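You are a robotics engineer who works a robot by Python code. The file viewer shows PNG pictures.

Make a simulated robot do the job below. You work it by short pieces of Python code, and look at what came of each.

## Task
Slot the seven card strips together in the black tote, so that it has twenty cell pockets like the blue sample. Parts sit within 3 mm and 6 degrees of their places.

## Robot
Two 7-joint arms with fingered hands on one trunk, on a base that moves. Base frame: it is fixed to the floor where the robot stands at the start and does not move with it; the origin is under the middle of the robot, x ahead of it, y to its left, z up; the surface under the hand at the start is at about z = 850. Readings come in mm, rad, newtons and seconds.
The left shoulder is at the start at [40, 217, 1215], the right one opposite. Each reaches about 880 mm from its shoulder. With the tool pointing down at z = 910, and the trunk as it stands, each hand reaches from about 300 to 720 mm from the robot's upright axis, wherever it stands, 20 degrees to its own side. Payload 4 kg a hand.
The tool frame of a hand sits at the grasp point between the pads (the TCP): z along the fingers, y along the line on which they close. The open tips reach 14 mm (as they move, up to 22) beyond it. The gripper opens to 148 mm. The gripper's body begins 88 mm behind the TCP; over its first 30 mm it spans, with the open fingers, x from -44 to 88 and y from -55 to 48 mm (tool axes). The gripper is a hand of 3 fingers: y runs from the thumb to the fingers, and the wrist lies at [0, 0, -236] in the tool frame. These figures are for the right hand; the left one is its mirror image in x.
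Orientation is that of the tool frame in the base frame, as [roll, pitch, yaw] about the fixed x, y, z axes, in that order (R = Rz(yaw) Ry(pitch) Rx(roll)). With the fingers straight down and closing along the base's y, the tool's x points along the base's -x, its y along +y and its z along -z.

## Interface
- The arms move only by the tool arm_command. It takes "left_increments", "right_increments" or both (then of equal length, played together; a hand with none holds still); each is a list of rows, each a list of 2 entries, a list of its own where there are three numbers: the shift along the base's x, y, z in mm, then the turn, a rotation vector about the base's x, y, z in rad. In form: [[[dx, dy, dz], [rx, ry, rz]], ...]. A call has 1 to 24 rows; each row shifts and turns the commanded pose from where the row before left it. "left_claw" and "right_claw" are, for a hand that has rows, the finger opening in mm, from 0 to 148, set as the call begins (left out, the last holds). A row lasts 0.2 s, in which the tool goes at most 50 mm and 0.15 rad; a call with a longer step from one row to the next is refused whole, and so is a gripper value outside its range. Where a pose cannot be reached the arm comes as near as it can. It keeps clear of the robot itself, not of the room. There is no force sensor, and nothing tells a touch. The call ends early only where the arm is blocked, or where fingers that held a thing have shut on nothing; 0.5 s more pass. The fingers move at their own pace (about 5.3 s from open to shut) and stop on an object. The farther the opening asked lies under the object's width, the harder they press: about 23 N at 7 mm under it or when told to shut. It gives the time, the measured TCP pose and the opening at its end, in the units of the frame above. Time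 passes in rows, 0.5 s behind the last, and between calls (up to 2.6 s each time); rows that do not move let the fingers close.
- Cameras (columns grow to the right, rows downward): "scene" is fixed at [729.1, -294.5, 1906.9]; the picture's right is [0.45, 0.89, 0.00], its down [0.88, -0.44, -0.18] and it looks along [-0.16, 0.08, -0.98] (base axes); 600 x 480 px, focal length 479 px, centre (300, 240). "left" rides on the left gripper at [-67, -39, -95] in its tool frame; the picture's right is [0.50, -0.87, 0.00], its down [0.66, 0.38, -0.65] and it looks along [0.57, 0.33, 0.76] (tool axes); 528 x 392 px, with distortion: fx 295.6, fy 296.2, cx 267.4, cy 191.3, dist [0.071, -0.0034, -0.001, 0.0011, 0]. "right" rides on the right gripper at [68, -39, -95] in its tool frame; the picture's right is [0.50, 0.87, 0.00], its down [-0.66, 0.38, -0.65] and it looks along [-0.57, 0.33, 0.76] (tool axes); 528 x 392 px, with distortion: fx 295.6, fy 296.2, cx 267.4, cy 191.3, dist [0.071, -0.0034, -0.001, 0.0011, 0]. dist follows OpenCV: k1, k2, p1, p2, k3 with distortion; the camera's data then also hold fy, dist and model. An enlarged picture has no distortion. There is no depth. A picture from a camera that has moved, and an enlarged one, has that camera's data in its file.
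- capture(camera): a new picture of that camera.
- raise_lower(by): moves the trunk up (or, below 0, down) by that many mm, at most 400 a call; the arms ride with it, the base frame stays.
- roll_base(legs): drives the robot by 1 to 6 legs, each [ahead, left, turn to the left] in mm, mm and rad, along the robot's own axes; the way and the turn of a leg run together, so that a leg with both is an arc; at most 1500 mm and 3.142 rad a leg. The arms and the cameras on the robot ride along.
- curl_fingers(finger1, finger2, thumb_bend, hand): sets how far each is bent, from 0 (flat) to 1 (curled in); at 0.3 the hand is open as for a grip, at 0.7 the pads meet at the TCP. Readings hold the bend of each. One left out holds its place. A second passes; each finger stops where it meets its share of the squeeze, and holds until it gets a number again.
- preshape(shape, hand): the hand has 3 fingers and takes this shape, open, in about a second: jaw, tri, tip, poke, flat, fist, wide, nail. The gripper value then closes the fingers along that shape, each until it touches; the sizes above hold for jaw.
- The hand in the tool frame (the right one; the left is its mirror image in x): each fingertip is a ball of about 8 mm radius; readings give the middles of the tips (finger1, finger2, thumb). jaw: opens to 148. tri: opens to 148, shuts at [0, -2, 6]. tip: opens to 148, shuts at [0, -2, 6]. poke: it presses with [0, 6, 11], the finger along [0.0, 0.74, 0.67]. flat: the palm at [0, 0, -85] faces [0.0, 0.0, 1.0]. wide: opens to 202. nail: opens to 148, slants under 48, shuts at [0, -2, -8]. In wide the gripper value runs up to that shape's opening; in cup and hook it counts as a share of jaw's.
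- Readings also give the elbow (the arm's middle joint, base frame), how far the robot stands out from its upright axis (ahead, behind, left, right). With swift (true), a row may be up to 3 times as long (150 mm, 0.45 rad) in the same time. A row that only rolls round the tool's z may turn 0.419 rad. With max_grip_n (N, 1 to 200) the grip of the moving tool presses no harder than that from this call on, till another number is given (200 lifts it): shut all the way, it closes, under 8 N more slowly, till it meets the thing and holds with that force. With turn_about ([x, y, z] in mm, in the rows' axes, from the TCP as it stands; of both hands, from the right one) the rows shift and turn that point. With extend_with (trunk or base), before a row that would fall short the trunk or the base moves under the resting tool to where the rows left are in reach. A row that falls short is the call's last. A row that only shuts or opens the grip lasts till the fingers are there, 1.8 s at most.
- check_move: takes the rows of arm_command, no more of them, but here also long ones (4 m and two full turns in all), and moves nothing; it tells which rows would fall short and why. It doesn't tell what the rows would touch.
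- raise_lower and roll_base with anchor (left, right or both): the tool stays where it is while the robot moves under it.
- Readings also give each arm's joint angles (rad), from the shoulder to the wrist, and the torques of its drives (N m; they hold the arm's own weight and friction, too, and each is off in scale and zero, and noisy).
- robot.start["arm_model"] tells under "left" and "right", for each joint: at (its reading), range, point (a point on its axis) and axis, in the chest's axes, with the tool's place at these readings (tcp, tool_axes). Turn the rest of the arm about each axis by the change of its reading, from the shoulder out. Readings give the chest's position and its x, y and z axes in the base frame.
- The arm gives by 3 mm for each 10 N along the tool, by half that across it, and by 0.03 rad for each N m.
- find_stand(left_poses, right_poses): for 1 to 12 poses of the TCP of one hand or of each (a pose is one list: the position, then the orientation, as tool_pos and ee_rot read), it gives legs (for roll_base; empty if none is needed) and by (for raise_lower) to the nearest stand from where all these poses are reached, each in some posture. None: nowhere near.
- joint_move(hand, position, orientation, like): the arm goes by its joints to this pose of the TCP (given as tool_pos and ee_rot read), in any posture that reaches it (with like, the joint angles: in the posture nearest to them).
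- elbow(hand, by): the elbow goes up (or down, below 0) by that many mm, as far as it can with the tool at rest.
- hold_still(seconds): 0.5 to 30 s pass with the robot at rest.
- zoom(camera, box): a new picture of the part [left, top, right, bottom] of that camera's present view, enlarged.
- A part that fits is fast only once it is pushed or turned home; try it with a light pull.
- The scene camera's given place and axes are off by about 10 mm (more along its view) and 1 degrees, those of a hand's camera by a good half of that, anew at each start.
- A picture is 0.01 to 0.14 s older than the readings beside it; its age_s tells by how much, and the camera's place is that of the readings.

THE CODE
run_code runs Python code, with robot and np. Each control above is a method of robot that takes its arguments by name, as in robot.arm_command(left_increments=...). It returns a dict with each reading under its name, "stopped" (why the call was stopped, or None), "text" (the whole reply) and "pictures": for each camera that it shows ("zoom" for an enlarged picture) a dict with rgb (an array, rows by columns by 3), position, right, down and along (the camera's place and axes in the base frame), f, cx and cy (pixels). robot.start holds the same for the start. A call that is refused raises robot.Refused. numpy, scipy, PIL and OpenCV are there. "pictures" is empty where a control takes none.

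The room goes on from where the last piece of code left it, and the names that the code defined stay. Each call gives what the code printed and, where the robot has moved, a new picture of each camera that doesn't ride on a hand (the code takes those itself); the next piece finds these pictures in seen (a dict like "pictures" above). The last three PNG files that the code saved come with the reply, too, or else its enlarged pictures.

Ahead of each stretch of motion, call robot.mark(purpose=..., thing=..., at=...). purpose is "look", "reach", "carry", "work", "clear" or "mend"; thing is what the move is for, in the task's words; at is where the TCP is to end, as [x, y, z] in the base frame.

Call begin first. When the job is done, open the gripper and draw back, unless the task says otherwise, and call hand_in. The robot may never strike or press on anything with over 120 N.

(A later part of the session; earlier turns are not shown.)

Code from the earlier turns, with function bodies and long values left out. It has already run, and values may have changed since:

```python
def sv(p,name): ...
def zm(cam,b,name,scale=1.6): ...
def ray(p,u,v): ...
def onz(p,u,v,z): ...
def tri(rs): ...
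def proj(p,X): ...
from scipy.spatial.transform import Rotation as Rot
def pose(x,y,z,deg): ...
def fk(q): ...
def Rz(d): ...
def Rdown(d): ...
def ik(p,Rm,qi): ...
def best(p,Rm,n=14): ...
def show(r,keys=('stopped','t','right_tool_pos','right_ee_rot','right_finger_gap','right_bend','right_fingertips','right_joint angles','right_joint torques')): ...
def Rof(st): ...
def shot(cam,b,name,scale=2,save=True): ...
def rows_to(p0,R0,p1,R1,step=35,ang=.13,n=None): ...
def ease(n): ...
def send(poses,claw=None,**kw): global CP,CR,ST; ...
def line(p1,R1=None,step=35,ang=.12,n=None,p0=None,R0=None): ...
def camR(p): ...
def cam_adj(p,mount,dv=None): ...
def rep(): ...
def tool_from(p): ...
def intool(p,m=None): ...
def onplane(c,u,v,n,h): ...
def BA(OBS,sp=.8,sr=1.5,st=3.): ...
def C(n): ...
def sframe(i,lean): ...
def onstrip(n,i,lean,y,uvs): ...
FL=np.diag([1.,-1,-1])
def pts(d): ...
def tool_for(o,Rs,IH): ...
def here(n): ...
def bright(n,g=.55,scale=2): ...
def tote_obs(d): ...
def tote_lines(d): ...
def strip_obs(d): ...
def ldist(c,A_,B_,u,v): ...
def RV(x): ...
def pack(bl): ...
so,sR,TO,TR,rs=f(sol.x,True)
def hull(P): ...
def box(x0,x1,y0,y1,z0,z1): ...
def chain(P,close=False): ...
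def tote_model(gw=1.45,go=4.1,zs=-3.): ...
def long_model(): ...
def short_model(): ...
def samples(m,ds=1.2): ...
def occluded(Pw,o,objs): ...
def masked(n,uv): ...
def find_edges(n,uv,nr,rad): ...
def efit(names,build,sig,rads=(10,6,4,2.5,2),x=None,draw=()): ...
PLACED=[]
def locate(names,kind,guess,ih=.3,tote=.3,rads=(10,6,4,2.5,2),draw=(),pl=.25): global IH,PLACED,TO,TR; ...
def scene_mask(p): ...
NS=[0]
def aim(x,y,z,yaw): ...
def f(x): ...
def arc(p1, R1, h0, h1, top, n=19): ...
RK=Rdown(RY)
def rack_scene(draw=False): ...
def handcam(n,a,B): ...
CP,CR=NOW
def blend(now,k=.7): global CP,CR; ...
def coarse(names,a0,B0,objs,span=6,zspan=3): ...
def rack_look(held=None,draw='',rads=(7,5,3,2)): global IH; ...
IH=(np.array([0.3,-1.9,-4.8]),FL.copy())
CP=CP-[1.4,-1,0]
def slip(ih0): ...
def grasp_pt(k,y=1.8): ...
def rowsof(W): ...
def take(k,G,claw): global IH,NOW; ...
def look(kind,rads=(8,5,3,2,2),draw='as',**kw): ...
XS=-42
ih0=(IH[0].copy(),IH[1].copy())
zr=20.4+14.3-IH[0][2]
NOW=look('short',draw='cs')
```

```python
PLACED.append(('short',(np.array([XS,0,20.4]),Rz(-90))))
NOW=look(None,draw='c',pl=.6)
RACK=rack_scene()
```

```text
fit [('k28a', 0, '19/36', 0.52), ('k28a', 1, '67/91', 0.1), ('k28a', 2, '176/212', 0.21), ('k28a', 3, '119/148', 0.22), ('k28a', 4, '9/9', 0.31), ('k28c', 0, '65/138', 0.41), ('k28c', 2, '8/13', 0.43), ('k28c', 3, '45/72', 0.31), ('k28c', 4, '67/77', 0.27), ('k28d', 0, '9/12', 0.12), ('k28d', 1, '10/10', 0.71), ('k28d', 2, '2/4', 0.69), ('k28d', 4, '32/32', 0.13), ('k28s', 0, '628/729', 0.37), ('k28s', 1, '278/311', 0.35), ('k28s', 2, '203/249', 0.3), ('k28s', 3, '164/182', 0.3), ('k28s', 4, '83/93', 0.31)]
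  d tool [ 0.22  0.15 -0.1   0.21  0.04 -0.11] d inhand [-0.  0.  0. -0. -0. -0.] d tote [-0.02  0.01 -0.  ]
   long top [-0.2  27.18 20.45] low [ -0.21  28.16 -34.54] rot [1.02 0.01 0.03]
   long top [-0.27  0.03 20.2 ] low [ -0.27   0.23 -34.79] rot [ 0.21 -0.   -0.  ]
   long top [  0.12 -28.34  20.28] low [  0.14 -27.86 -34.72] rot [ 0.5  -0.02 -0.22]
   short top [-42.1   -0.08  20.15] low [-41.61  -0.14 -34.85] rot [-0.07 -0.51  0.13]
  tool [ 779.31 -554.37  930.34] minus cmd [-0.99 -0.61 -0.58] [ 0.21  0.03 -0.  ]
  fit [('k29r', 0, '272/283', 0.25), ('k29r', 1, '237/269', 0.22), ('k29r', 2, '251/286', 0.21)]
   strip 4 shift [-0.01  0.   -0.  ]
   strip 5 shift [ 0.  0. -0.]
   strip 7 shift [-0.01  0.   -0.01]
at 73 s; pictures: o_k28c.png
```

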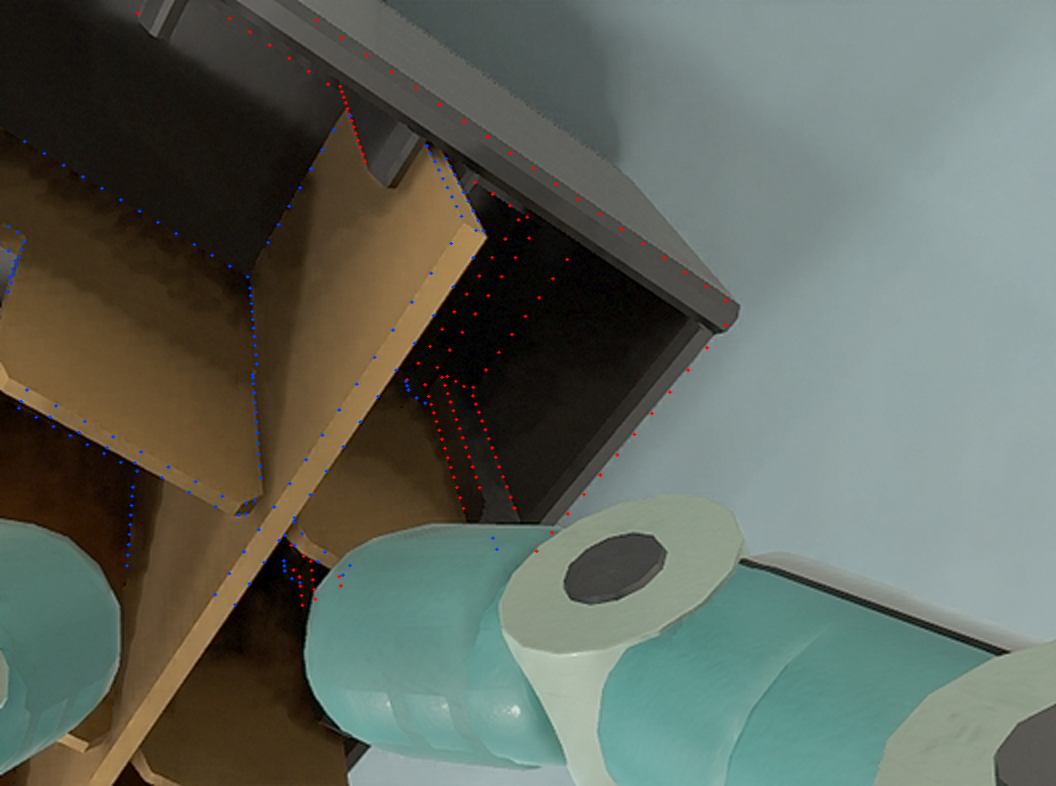

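```python
G=grasp_pt(5,2.6)
robot.mark(purpose='reach',thing='second short card strip',at=G.round(1).tolist())
W=arc(G+[0,0,25],RK,12,0,985,n=18)
t_=robot.check_move(right_increments=rowsof(W+[(G,RK)]))['text'];assert 'every row' in t_,t_
send(W)
NOW=rack_look(draw='a')
assert np.linalg.norm(NOW[0]-CP)<5
take(5,G,None)
```

```text
stopped: None | t: 77.1 | tool_pos: [593.4, -51.8, 946.5] | ee_rot: [3.138, 0.006, -0.345] | finger_gap: 19.4 | bend: [0.65, 0.65, 0.65] | fingertips: [[16.3, 9.1, 6.8], [-15.0, 9.1, 6.0], [0.2, -17.2, 6.3]] | joint angles: [1.309, 0.97, -1.292, 1.796, -2.379, 2.039, -0.08] | joint torques: [11.06, 1.01, 4.74, 0.2, -0.01, 0.1, 0.03]
  cmd [594.76 -52.26 946.18] err [-1.36  0.46  0.32] [-0.08  0.39 -0.49]
  fit [('k30a', 0, '3/3', 0.53), ('k30a', 1, '22/36', 0.19), ('k30a', 2, '120/136', 0.3), ('k30c', 0, '107/142', 0.38), ('k30c', 1, '124/148', 0.45), ('k30d', 0, '31/34', 0.59), ('k30d', 1, '17/18', 0.23)]
  cam says [593.56 -52.89 945.3 ] tool [595.25 -53.41 945.79] minus cmd [ 0.49 -1.15 -0.39] [ 0.07  0.35 -0.46]
stopped: None | t: 78.5 | tool_pos: [591.9, -50.9, 920.8] | ee_rot: [3.136, 0.0, -0.335] | finger_gap: 19.4 | bend: [0.65, 0.65, 0.65] | fingertips: [[16.3, 9.1, 6.8], [-15.0, 9.1, 6.0], [0.2, -17.2, 6.3]] | joint angles: [1.26, 0.96, -1.297, 1.791, -2.398, 1.99, -0.059] | joint torques: [11.38, 1.5, 4.74, 0.72, -0.03, 0.11, 0.05]
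  cmd [594.76 -52.26 921.18] err [-2.86  1.36 -0.38] [-0.3   0.11  0.09]
  fit [('k31a', 0, '0/3', 1.18), ('k31a', 1, '9/16', 0.56), ('k31a', 2, '87/143', 0.25), ('k31c', 0, '73/111', 0.35), ('k31c', 1, '93/130', 0.46), ('k31d', 0, '25/29', 0.58), ('k31d', 1, '52/60', 0.09)]
  cam says [593.35 -52.35 921.45] tool [593.47 -52.47 921.83] minus cmd [-1.29 -0.21  0.65] [-0.31  0.15 -0.05]
strip in tool [-12.85  -3.21  -0.36]
stopped: None | t: 80.2 | tool_pos: [593.7, -49.5, 919.2] | ee_rot: [3.138, 0.0, -0.335] | finger_gap: 0.1 | bend: [0.71, 0.71, 0.7] | fingertips: [[5.0, 6.0, 5.3], [-5.0, 5.0, 5.9], [-0.5, -7.6, 6.2]] | joint angles: [1.258, 0.956, -1.299, 1.784, -2.398, 1.986, -0.061] | joint torques: [11.02, 2.37, 4.94, 0.22, 0.01, 0.3, 0.01]
  cmd [595.45 -50.29 920.43] err [-1.75  0.79 -1.23] [-0.19  0.07  0.09]
  fit [('k32a', 1, '107/142', 0.16), ('k32a', 2, '11/14', 0.27), ('k32c', 0, '71/91', 0.22), ('k32c', 2, '98/136', 0.26), ('k32d', 2, '59/70', 0.19)]
  in hand [-12.94  -1.33  -2.77] [2.   1.08 0.04]
  cam says [594.12 -49.86 920.28] tool [594.19 -50.56 920.21] minus cmd [-1.26 -0.27 -0.22] [-0.17  0.05  0.08]
at 80 s; pictures: scene, o_k30a.png, o_k32c.png, o_k32d.png
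```

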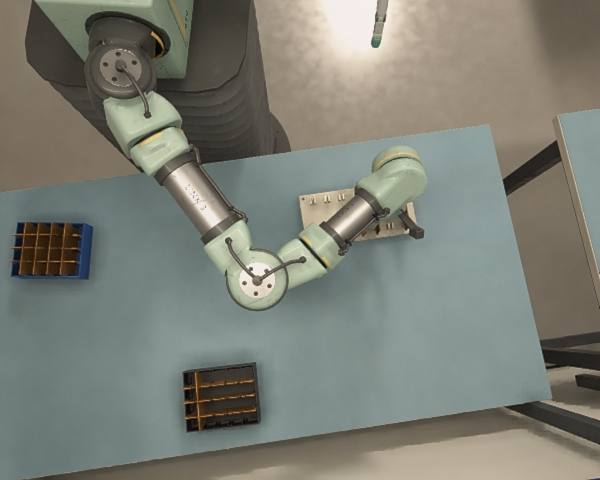

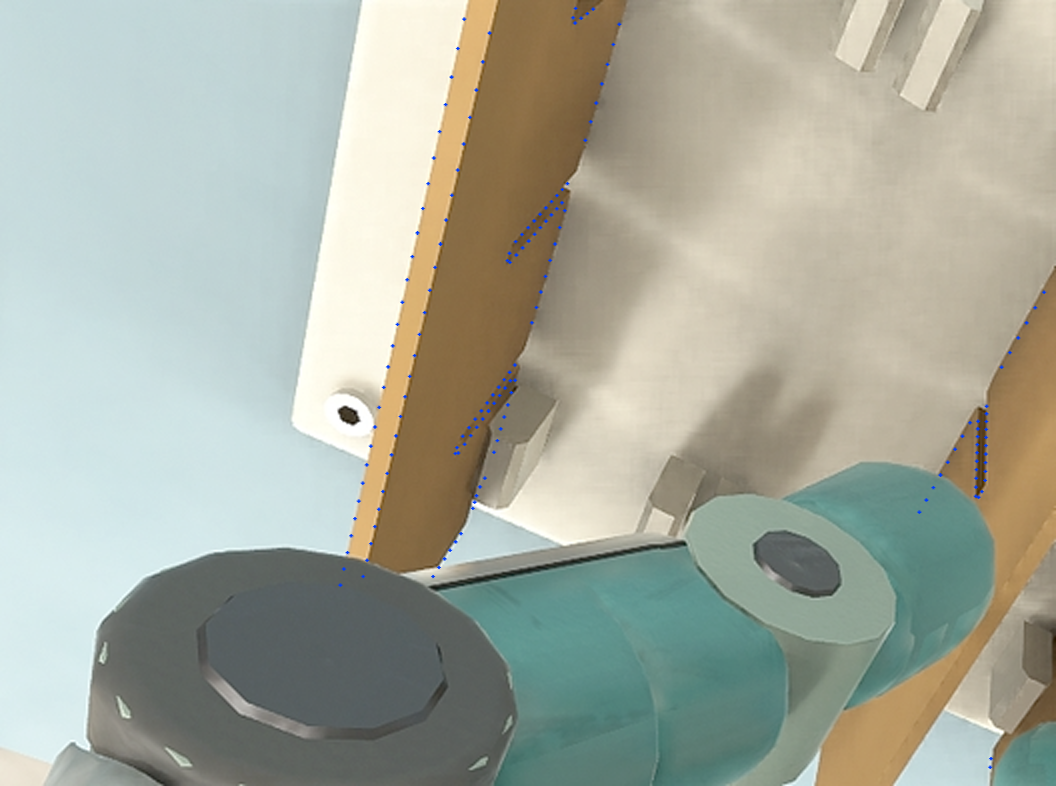

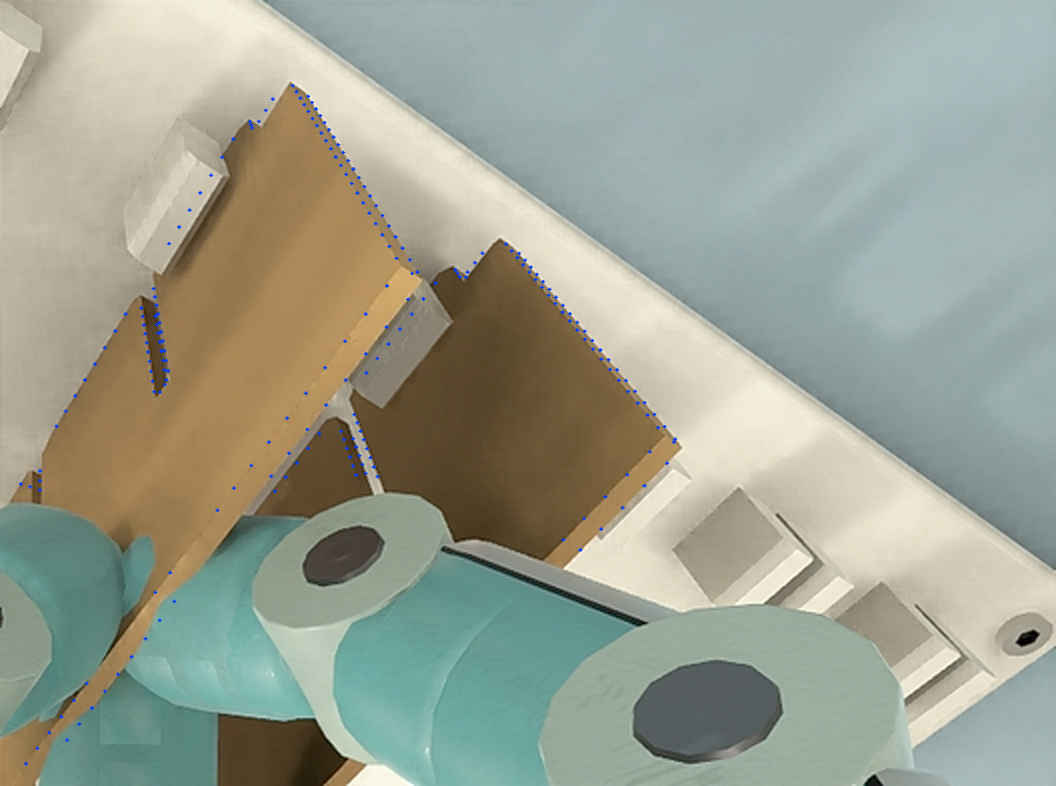

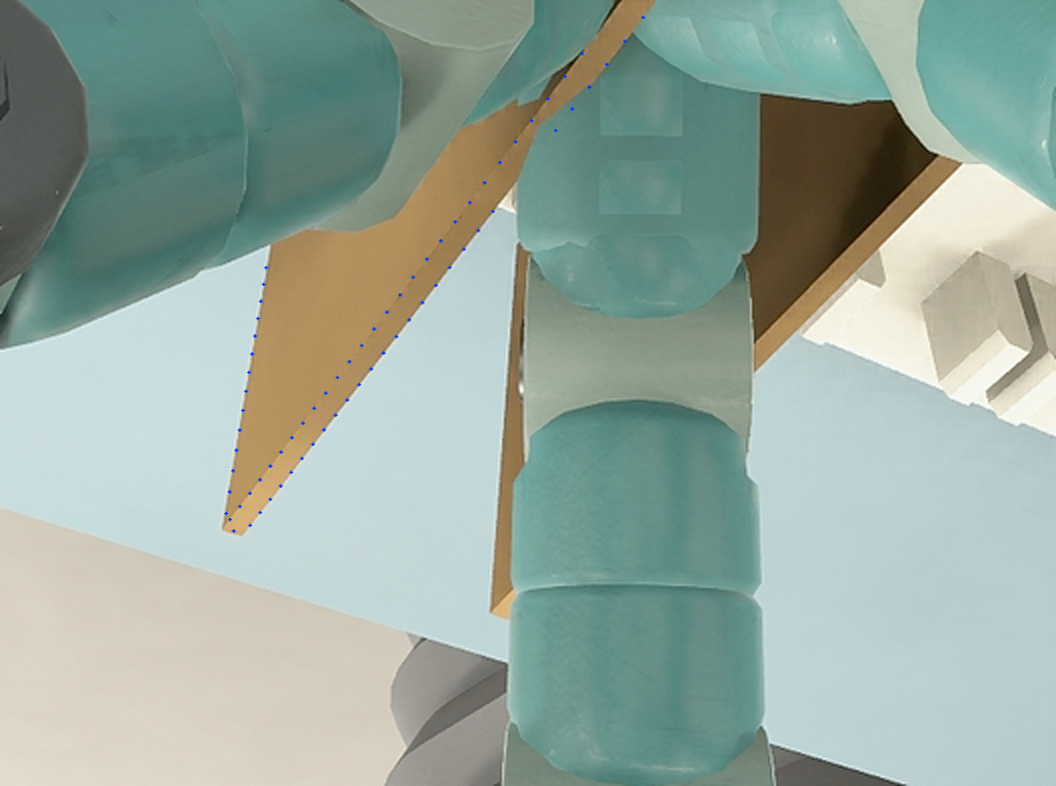

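```python
def inhand(kind,rads=(16,12,9,7,5,3,2)):
    global IH
    NS[0]+=1;t=f'k{NS[0]}';names=[t+'c',t+'d'];shot('right',[230,0,470,178],names[0],save=False);shot('right',[160,170,360,319],names[1],save=False)
    def build(x): return {n:handcam(n,np.zeros(3),np.eye(3)) for n in names},[(kind,(IH[0]+x[:3],RV(x[3:])@IH[1]))]
    x,_=efit(names,build,np.ones(6)*1.5,rads);IH=(IH[0]+x[:3],RV(x[3:])@IH[1]);print('  in hand',IH[0],np.degrees(Rot.from_matrix(IH[1]@FL).as_rotvec()))
def carry_short(name,h0,n):
    global IH,NOW
    rv=np.degrees(Rot.from_matrix(IH[1]@FL).as_rotvec());IH=(np.array([IH[0][0],-2.,IH[0][2]]),RV([-.2,rv[1],rv[2]*.5-.2])@FL)
    robot.mark(purpose='carry',thing=name,at=aim(XS,0,36.5,-90)[0].round(1).tolist())
    g,Rg=aim(XS,0,89,-90)
    W=arc(g,Rg,h0,6,1020,n=n)
    t_=robot.check_move(right_increments=rowsof(W))['text'];assert 'every row' in t_,t_
    send(W);inhand('short')
    NOW=look('short',draw='sc',rads=(9,7,5,3,2,2),ih=.6)
XS=-14
carry_short('second short card strip',72,22)
```

```text
stopped: None | t: 85.2 | tool_pos: [787.1, -526.9, 982.5] | ee_rot: [3.141, 0.019, -0.368] | finger_gap: 0.2 | bend: [0.71, 0.71, 0.7] | fingertips: [[4.9, 3.6, 5.5], [-5.0, 5.0, 5.9], [-0.5, -7.6, 6.2]] | joint angles: [1.351, 1.913, -1.457, 1.386, -2.037, 1.813, -1.267] | joint torques: [0.02, 3.02, 4.44, -1.43, 0.0, 0.05, 0.01]
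  cmd [ 788.76 -526.75  982.44] err [-1.66 -0.15  0.06] [-0.15  0.08  0.23]
  fit [('k33c', 0, '106/124', 0.27), ('k33d', 0, '64/70', 0.14)]
  in hand [-12.95  -1.48  -2.66] [-0.12  1.31 -0.58]
  fit [('k34a', 0, '188/215', 0.21), ('k34a', 1, '153/169', 0.33), ('k34a', 2, '232/238', 0.21), ('k34a', 3, '76/85', 0.32), ('k34a', 5, '9/10', 0.25), ('k34c', 0, '106/162', 0.28), ('k34c', 1, '11/15', 0.41), ('k34c', 2, '62/72', 0.18), ('k34c', 3, '141/163', 0.19), ('k34c', 4, '31/35', 0.12), ('k34c', 5, '105/124', 0.24), ('k34d', 5, '59/70', 0.18), ('k34s', 0, '531/632', 0.37), ('k34s', 1, '278/304', 0.32), ('k34s', 2, '195/235', 0.3), ('k34s', 3, '129/184', 0.31), ('k34s', 4, '56/67', 0.34), ('k34s', 5, '109/123', 0.33)]
  d tool [ 0.03 -0.31  0.35 -0.03 -0.03 -0.06] d inhand [-0.02  0.09  0.21  0.03 -0.07  0.03] d tote [ 0.01 -0.01 -0.01]
   long top [-0.16 27.25 20.64] low [ -0.21  28.21 -34.35] rot [1.01 0.05 0.05]
   long top [-0.22  0.34 20.38] low [ -0.23   0.31 -34.62] rot [-0.03  0.01  0.03]
   long top [  0.12 -28.49  20.36] low [  0.17 -27.74 -34.64] rot [ 0.78 -0.05 -0.03]
   short top [-41.98  -0.    20.16] low [-41.49  -0.17 -34.83] rot [-0.18 -0.51  0.13]
   short top [-14.36  -0.06  88.75] low [-14.32  -0.3   33.75] rot [-0.25 -0.04  0.49]
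  tool [ 788.97 -526.54  982.52] minus cmd [0.21 0.21 0.08] [-0.1  -0.06  0.12]
at 85 s; pictures: scene, o_k34s.png, o_k34c.png
```

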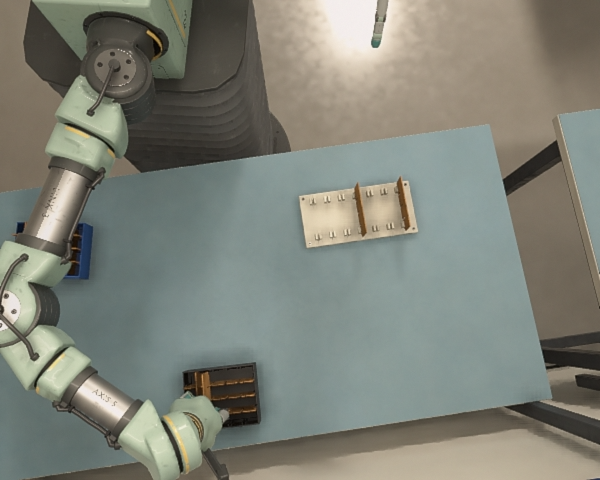

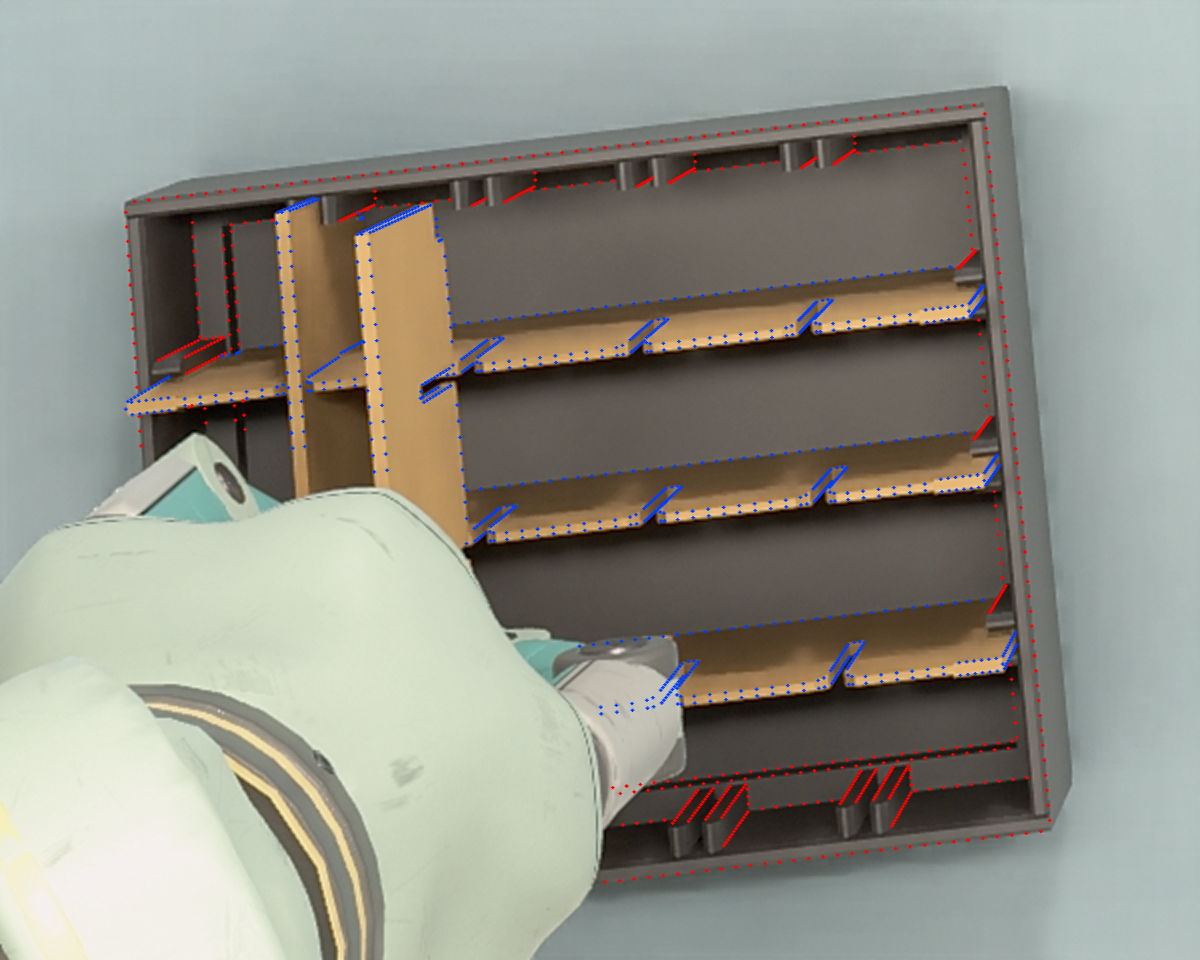

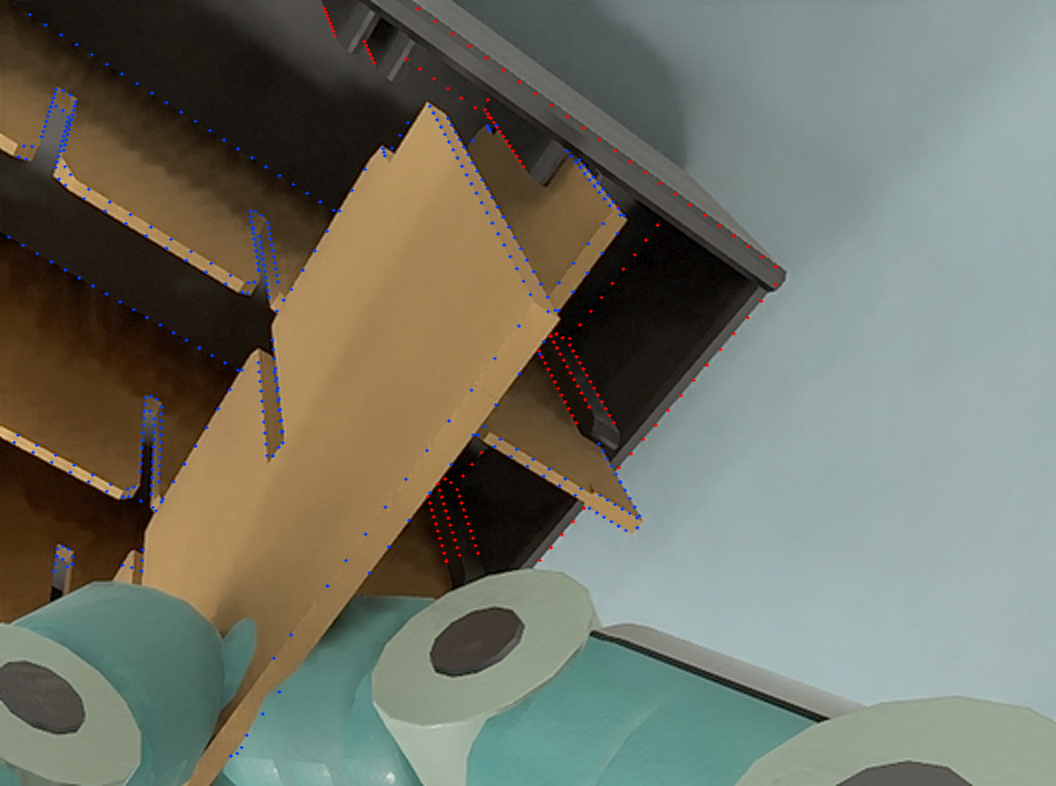

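```python
def insert_short():
    global NOW
    blend(NOW,.7);ih0=(IH[0].copy(),IH[1].copy())
    send([aim(XS,0,z,-90) for z in (85,81.5,78.5,75,70,64,59)])
    NOW=look('short',draw='');print(slip(ih0))
    assert slip(ih0)[0]<.8 and slip(ih0)[1]<1.2 and NOW[0][2]-CP[2]<1.8
    blend(NOW,.6);zr=20.4+14.4-IH[0][2]
    send([aim(XS,0,z,-90) for z in (55,52,49,45,40.5,zr)])
    NOW=look('short',draw='cs');print(slip(ih0),'TCP over long strips',NOW[0][2]-TO[2]-20.4)
insert_short()
```

```text
stopped: None | t: 87.0 | tool_pos: [786.2, -526.8, 952.3] | ee_rot: [-3.141, 0.022, -0.377] | finger_gap: 0.2 | bend: [0.71, 0.71, 0.7] | fingertips: [[4.9, 3.6, 5.5], [-5.0, 5.0, 5.9], [-0.5, -7.6, 6.2]] | joint angles: [1.381, 1.902, -1.569, 1.384, -1.981, 1.703, -1.21] | joint torques: [0.78, 2.16, 4.17, -1.15, 0.05, 0.06, 0.08]
  cmd [ 788.97 -526.31  952.72] err [-2.77 -0.49 -0.42] [0.03 0.02 0.09]
  fit [('k35a', 0, '118/138', 0.26), ('k35a', 1, '114/121', 0.24), ('k35a', 2, '188/203', 0.21), ('k35a', 3, '99/129', 0.27), ('k35a', 5, '7/8', 0.36), ('k35c', 0, '74/115', 0.23), ('k35c', 2, '31/33', 0.17), ('k35c', 3, '113/151', 0.17), ('k35c', 4, '50/51', 0.25), ('k35c', 5, '96/116', 0.23), ('k35d', 5, '61/70', 0.18), ('k35s', 0, '538/619', 0.39), ('k35s', 1, '251/285', 0.41), ('k35s', 2, '156/200', 0.28), ('k35s', 3, '116/175', 0.37), ('k35s', 4, '67/73', 0.18), ('k35s', 5, '102/118', 0.32)]
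  d tool [-0.37  0.47  0.46 -0.03  0.08 -0.14] d inhand [ 0.03 -0.06 -0.11 -0.09 -0.   -0.03] d tote [-0.03 -0.   -0.  ]
   long top [-0.21 28.06 20.75] low [ -0.24  28.25 -34.25] rot [ 0.2   0.03 -0.01]
   long top [-0.2   0.32 20.42] low [ -0.28   0.25 -34.58] rot [-0.08  0.08 -0.05]
   long top [  0.14 -27.71  20.39] low [  0.15 -27.61 -34.61] rot [ 0.1  -0.01 -0.08]
   short top [-41.95   0.08  20.29] low [-41.47  -0.05 -34.71] rot [-0.14 -0.5   0.08]
   short top [-14.29   0.58  59.18] low [-14.48   0.48   4.18] rot [-0.11  0.2  -0.01]
  tool [ 788.24 -526.44  952.82] minus cmd [-0.73 -0.13  0.1 ] [-0.14 -0.07 -0.04]
(np.float64(0.12587174322149625), np.float64(0.09952560850068187))
stopped: None | t: 88.6 | tool_pos: [787.3, -527.0, 929.5] | ee_rot: [-3.141, 0.022, -0.379] | finger_gap: 0.2 | bend: [0.71, 0.71, 0.7] | fingertips: [[4.9, 3.6, 5.5], [-5.0, 5.0, 5.9], [-0.5, -7.6, 6.2]] | joint angles: [1.4, 1.89, -1.655, 1.374, -1.934, 1.614, -1.178] | joint torques: [0.41, 1.97, 3.9, -1.68, 0.03, 0.17, 0.04]
  cmd [ 788.88 -526.39  930.97] err [-1.58 -0.61 -1.47] [-0.06  0.06  0.01]
  fit [('k36a', 0, '77/88', 0.42), ('k36a', 1, '55/59', 0.1), ('k36a', 2, '148/176', 0.2), ('k36a', 3, '106/145', 0.23), ('k36a', 5, '7/8', 0.46), ('k36c', 0, '55/98', 0.23), ('k36c', 2, '10/10', 0.22), ('k36c', 3, '60/80', 0.25), ('k36c', 4, '46/50', 0.25), ('k36c', 5, '73/92', 0.32), ('k36d', 0, '0/6', 1.23), ('k36d', 1, '3/3', 0.79), ('k36d', 5, '66/70', 0.21), ('k36s', 0, '526/610', 0.39), ('k36s', 1, '247/277', 0.35), ('k36s', 2, '147/186', 0.31), ('k36s', 3, '113/164', 0.4), ('k36s', 4, '62/67', 0.24), ('k36s', 5, '83/88', 0.35)]
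  d tool [ 0.22 -0.31  1.15  0.08  0.   -0.07] d inhand [ 0.05 -0.04 -0.15  0.33  0.    0.02] d tote [-0.02  0.02 -0.01]
   long top [-0.15 28.23 20.73] low [ -0.23  28.21 -34.27] rot [-0.02  0.09  0.02]
   long top [-0.21  0.35 20.42] low [ -0.24   0.16 -34.58] rot [-0.2   0.03  0.01]
   long top [ -0.04 -27.63  20.44] low [ -0.05 -27.61 -34.56] rot [ 0.02  0.01 -0.07]
   short top [-41.91   0.04  20.43] low [-41.39  -0.07 -34.57] rot [-0.11 -0.54  0.16]
   short top [-14.38   0.5   36.27] low [-14.19   0.45 -18.73] rot [-0.06 -0.2  -0.03]
  tool [ 788.19 -526.57  929.75] minus cmd [-0.7  -0.18 -1.22] [-0.14 -0.   -0.03]
(np.float64(0.28178592883260367), np.float64(0.23247577568108765)) TCP over long strips 12.911153124006866
at 89 s; pictures: scene, o_k36c.png, o_k36s.png
```

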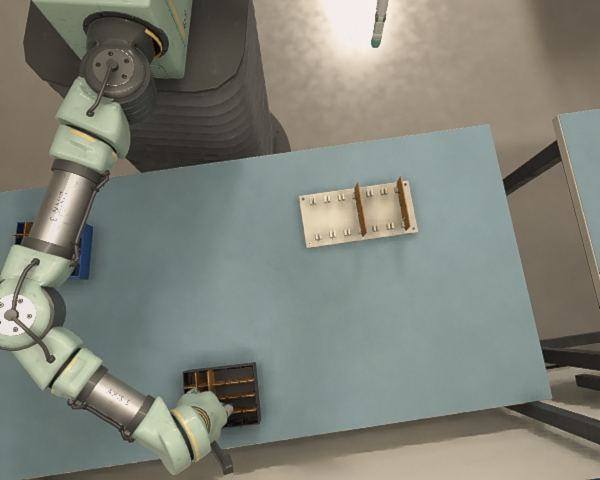

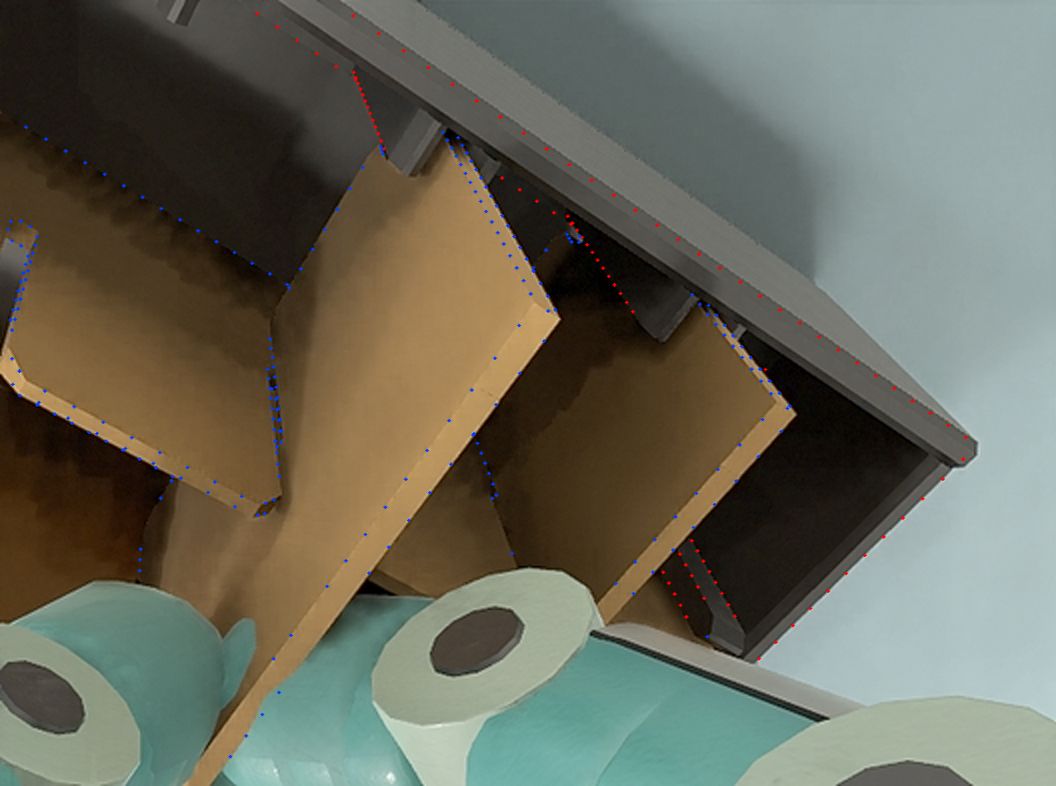

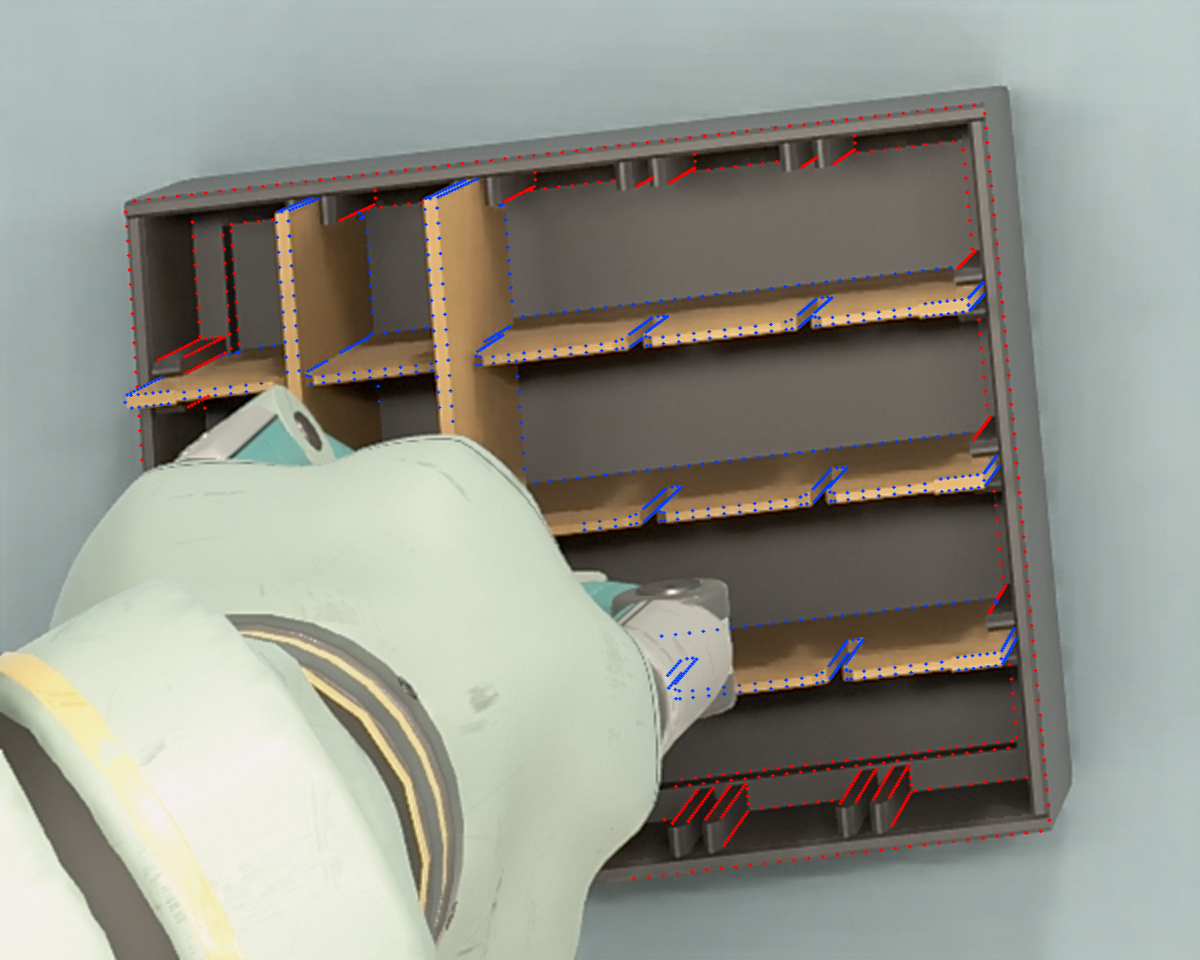

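```python
def release_short(name,claw):
    global NOW
    robot.mark(purpose='clear',thing=name,at=(CP+[0,0,20]).round(1).tolist())
    up=max(0,14.4-(NOW[0][2]-TO[2]-20.4))
    send([(CP+[0,0,up],CR)]*3 if up>.7 else [(CP,CR)],claw=claw)
    PLACED.append(('short',(np.array([XS,0,20.4]),Rz(-90))))
    NOW=look(None,draw='cs',pl=.6)
release_short('second short card strip',19)
RACK=rack_scene()
```

```text
stopped: None | t: 89.7 | tool_pos: [786.6, -526.3, 932.2] | ee_rot: [-3.141, 0.022, -0.377] | finger_gap: 19.3 | bend: [0.66, 0.66, 0.64] | fingertips: [[13.6, 8.6, 5.9], [-14.5, 8.6, 6.1], [0.2, -18.4, 5.6]] | joint angles: [1.396, 1.892, -1.644, 1.374, -1.937, 1.621, -1.182] | joint torques: [-0.01, 2.67, 4.5, -1.51, 0.0, 0.23, -0.02]
  cmd [ 788.88 -526.39  932.46] err [-2.28  0.09 -0.26] [-0.06  0.06  0.12]
  fit [('k37a', 0, '73/91', 0.45), ('k37a', 1, '45/62', 0.13), ('k37a', 2, '116/176', 0.27), ('k37a', 3, '103/145', 0.24), ('k37a', 5, '9/10', 0.31), ('k37c', 0, '47/103', 0.75), ('k37c', 2, '2/11', 1.2), ('k37c', 3, '63/89', 0.28), ('k37c', 4, '48/63', 0.33), ('k37c', 5, '76/84', 0.26), ('k37d', 0, '0/11', 1.11), ('k37d', 1, '5/9', 0.98), ('k37d', 2, '2/2', 0.51), ('k37d', 5, '29/29', 0.18), ('k37s', 0, '505/595', 0.4), ('k37s', 1, '212/257', 0.31), ('k37s', 2, '130/174', 0.32), ('k37s', 3, '104/113', 0.37), ('k37s', 4, '59/63', 0.36), ('k37s', 5, '73/81', 0.3)]
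  d tool [-0.5  -0.35 -0.39  0.11 -0.21 -0.22] d inhand [ 0. -0.  0.  0. -0. -0.] d tote [0.01 0.   0.01]
   long top [ 0.12 28.29 20.66] low [  0.03  28.13 -34.34] rot [-0.17  0.09  0.06]
   long top [-0.1   0.37 20.4 ] low [ -0.04   0.12 -34.6 ] rot [-0.26 -0.07  0.02]
   long top [ -0.16 -27.42  20.38] low [ -0.07 -27.5  -34.62] rot [-0.08 -0.09 -0.2 ]
   short top [-41.89   0.24  20.52] low [-41.32  -0.14 -34.47] rot [-0.4  -0.59  0.27]
   short top [-13.88   0.25  20.57] low [-13.63   0.05 -34.43] rot [-0.21 -0.27 -0.22]
  tool [ 788.3  -526.61  931.73] minus cmd [-0.59 -0.22 -0.73] [-0.07 -0.18 -0.12]
  fit [('k38r', 0, '268/283', 0.21), ('k38r', 1, '258/286', 0.23)]
   strip 4 shift [ 0.02 -0.02 -0.02]
   strip 7 shift [-0.04  0.   -0.02]
at 90 s; pictures: scene, o_k37c.png, o_k37s.png
```

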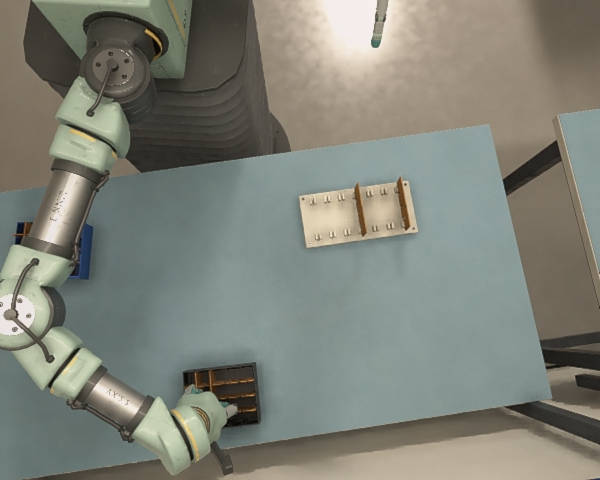

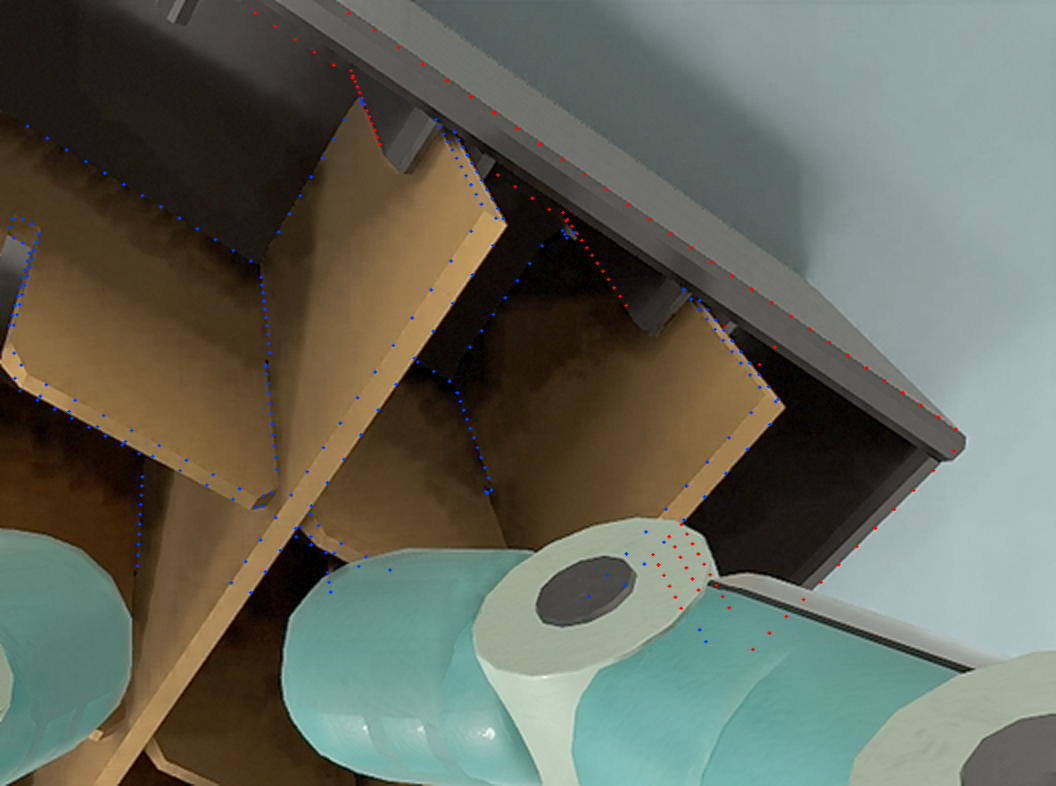

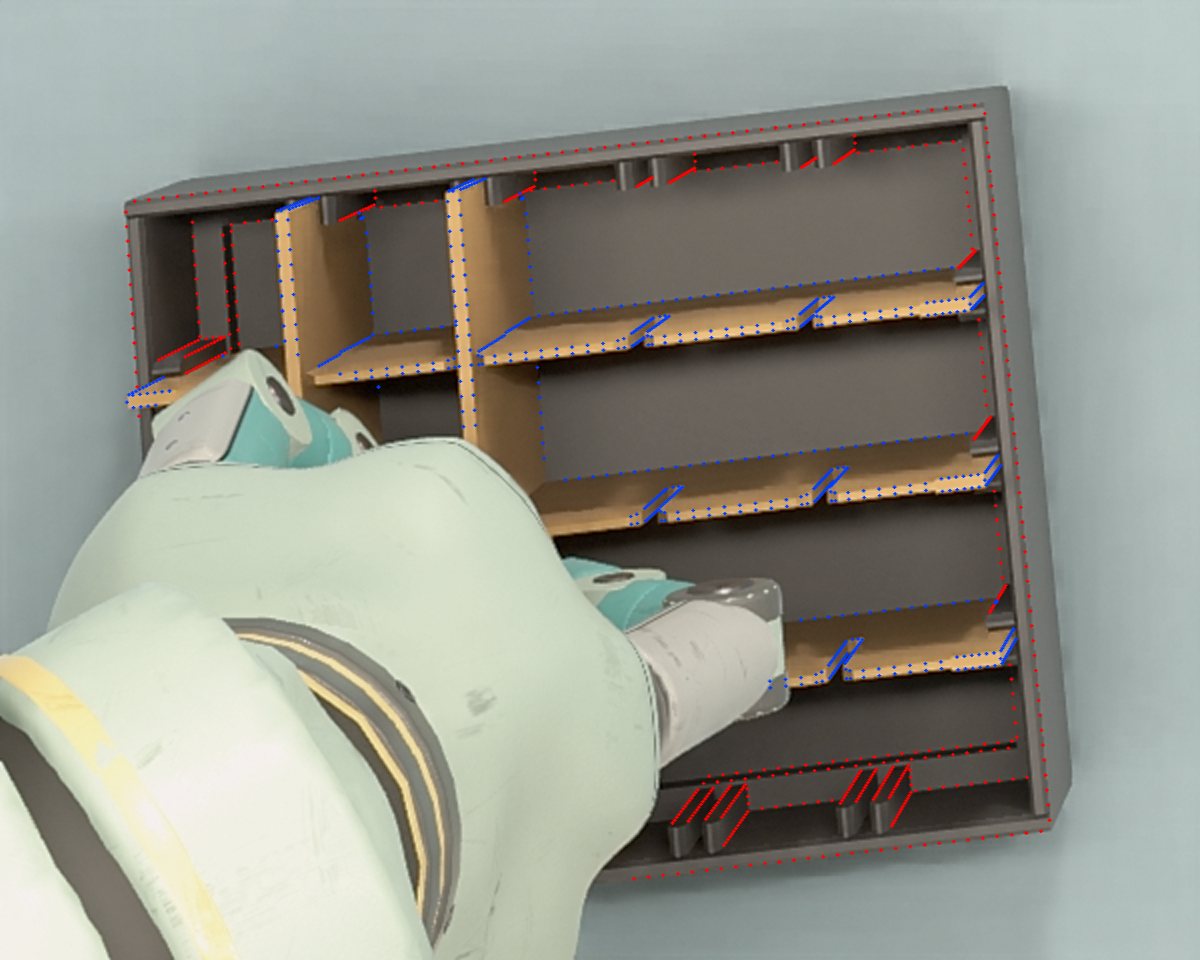

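```python
G=grasp_pt(4,3.4)
robot.mark(purpose='reach',thing='third short card strip',at=G.round(1).tolist())
W=arc(G+[0,0,25],RK,12,0,985,n=17)
t_=robot.check_move(right_increments=rowsof(W+[(G,RK)]))['text'];assert 'every row' in t_,t_
send(W)
NOW=rack_look(draw='c')
assert np.linalg.norm(NOW[0]-CP)<5
take(4,G,None)
```

```text
stopped: None | t: 93.6 | tool_pos: [582.7, -77.8, 945.1] | ee_rot: [-3.141, 0.005, -0.329] | finger_gap: 19.3 | bend: [0.65, 0.65, 0.65] | fingertips: [[15.7, 7.7, 6.7], [-15.2, 9.0, 6.3], [0.5, -17.6, 6.3]] | joint angles: [1.414, 1.052, -1.459, 1.913, -2.267, 1.908, 0.031] | joint torques: [10.4, 0.37, 5.0, -0.04, -0.1, 0.1, 0.01]
  cmd [585.16 -79.45 946.08] err [-2.46  1.65 -0.98] [0.13 0.26 0.43]
  fit [('k39a', 0, '31/33', 0.4), ('k39a', 1, '134/154', 0.22), ('k39c', 0, '132/145', 0.26), ('k39d', 0, '13/13', 0.62)]
  cam says [584.26 -80.99 945.52] tool [584.8  -80.37 945.87] minus cmd [-0.36 -0.91 -0.22] [0.13 0.23 0.4 ]
stopped: None | t: 94.9 | tool_pos: [584.0, -78.8, 920.9] | ee_rot: [3.14, -0.004, -0.338] | finger_gap: 19.3 | bend: [0.65, 0.65, 0.65] | fingertips: [[15.7, 7.7, 6.7], [-15.2, 9.0, 6.3], [0.5, -17.6, 6.3]] | joint angles: [1.36, 1.042, -1.466, 1.899, -2.292, 1.859, 0.063] | joint torques: [10.03, 0.61, 4.7, -0.09, -0.09, 0.08, 0.04]
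  cmd [585.16 -79.45 921.08] err [-1.16  0.65 -0.18] [-0.16 -0.19 -0.09]
  fit [('k40a', 0, '7/8', 0.56), ('k40a', 1, '65/91', 0.28), ('k40c', 0, '105/125', 0.27), ('k40d', 0, '56/64', 0.3)]
  cam says [583.65 -79.01 919.91] tool [585.48 -79.5  921.2 ] minus cmd [ 0.32 -0.05  0.12] [-0.22 -0.17 -0.08]
strip in tool [-14.32  -3.32  -0.95]
stopped: None | t: 97.0 | tool_pos: [583.8, -78.8, 920.8] | ee_rot: [3.14, -0.003, -0.337] | finger_gap: 0.8 | bend: [0.71, 0.71, 0.69] | fingertips: [[4.1, 4.3, 4.7], [-4.6, 3.3, 5.7], [-0.8, -8.4, 5.0]] | joint angles: [1.36, 1.042, -1.464, 1.901, -2.292, 1.857, 0.063] | joint torques: [10.91, 1.41, 4.71, -0.2, -0.03, 0.16, 0.02]
  cmd [585.13 -79.51 920.8 ] err [-1.33  0.71 -0.  ] [-0.14 -0.13 -0.03]
  fit [('k41a', 0, '76/91', 0.12), ('k41a', 1, '6/9', 0.17), ('k41c', 1, '99/129', 0.17), ('k41d', 1, '64/71', 0.1)]
  in hand [-14.47  -2.24  -2.43] [-0.7  -1.14  0.14]
  cam says [583.45 -79.02 919.82] tool [585.   -79.09 921.96] minus cmd [-0.13  0.42  1.16] [-0.18 -0.17  0.01]
at 97 s; pictures: scene, o_k39c.png, o_k41c.png, o_k41d.png
```

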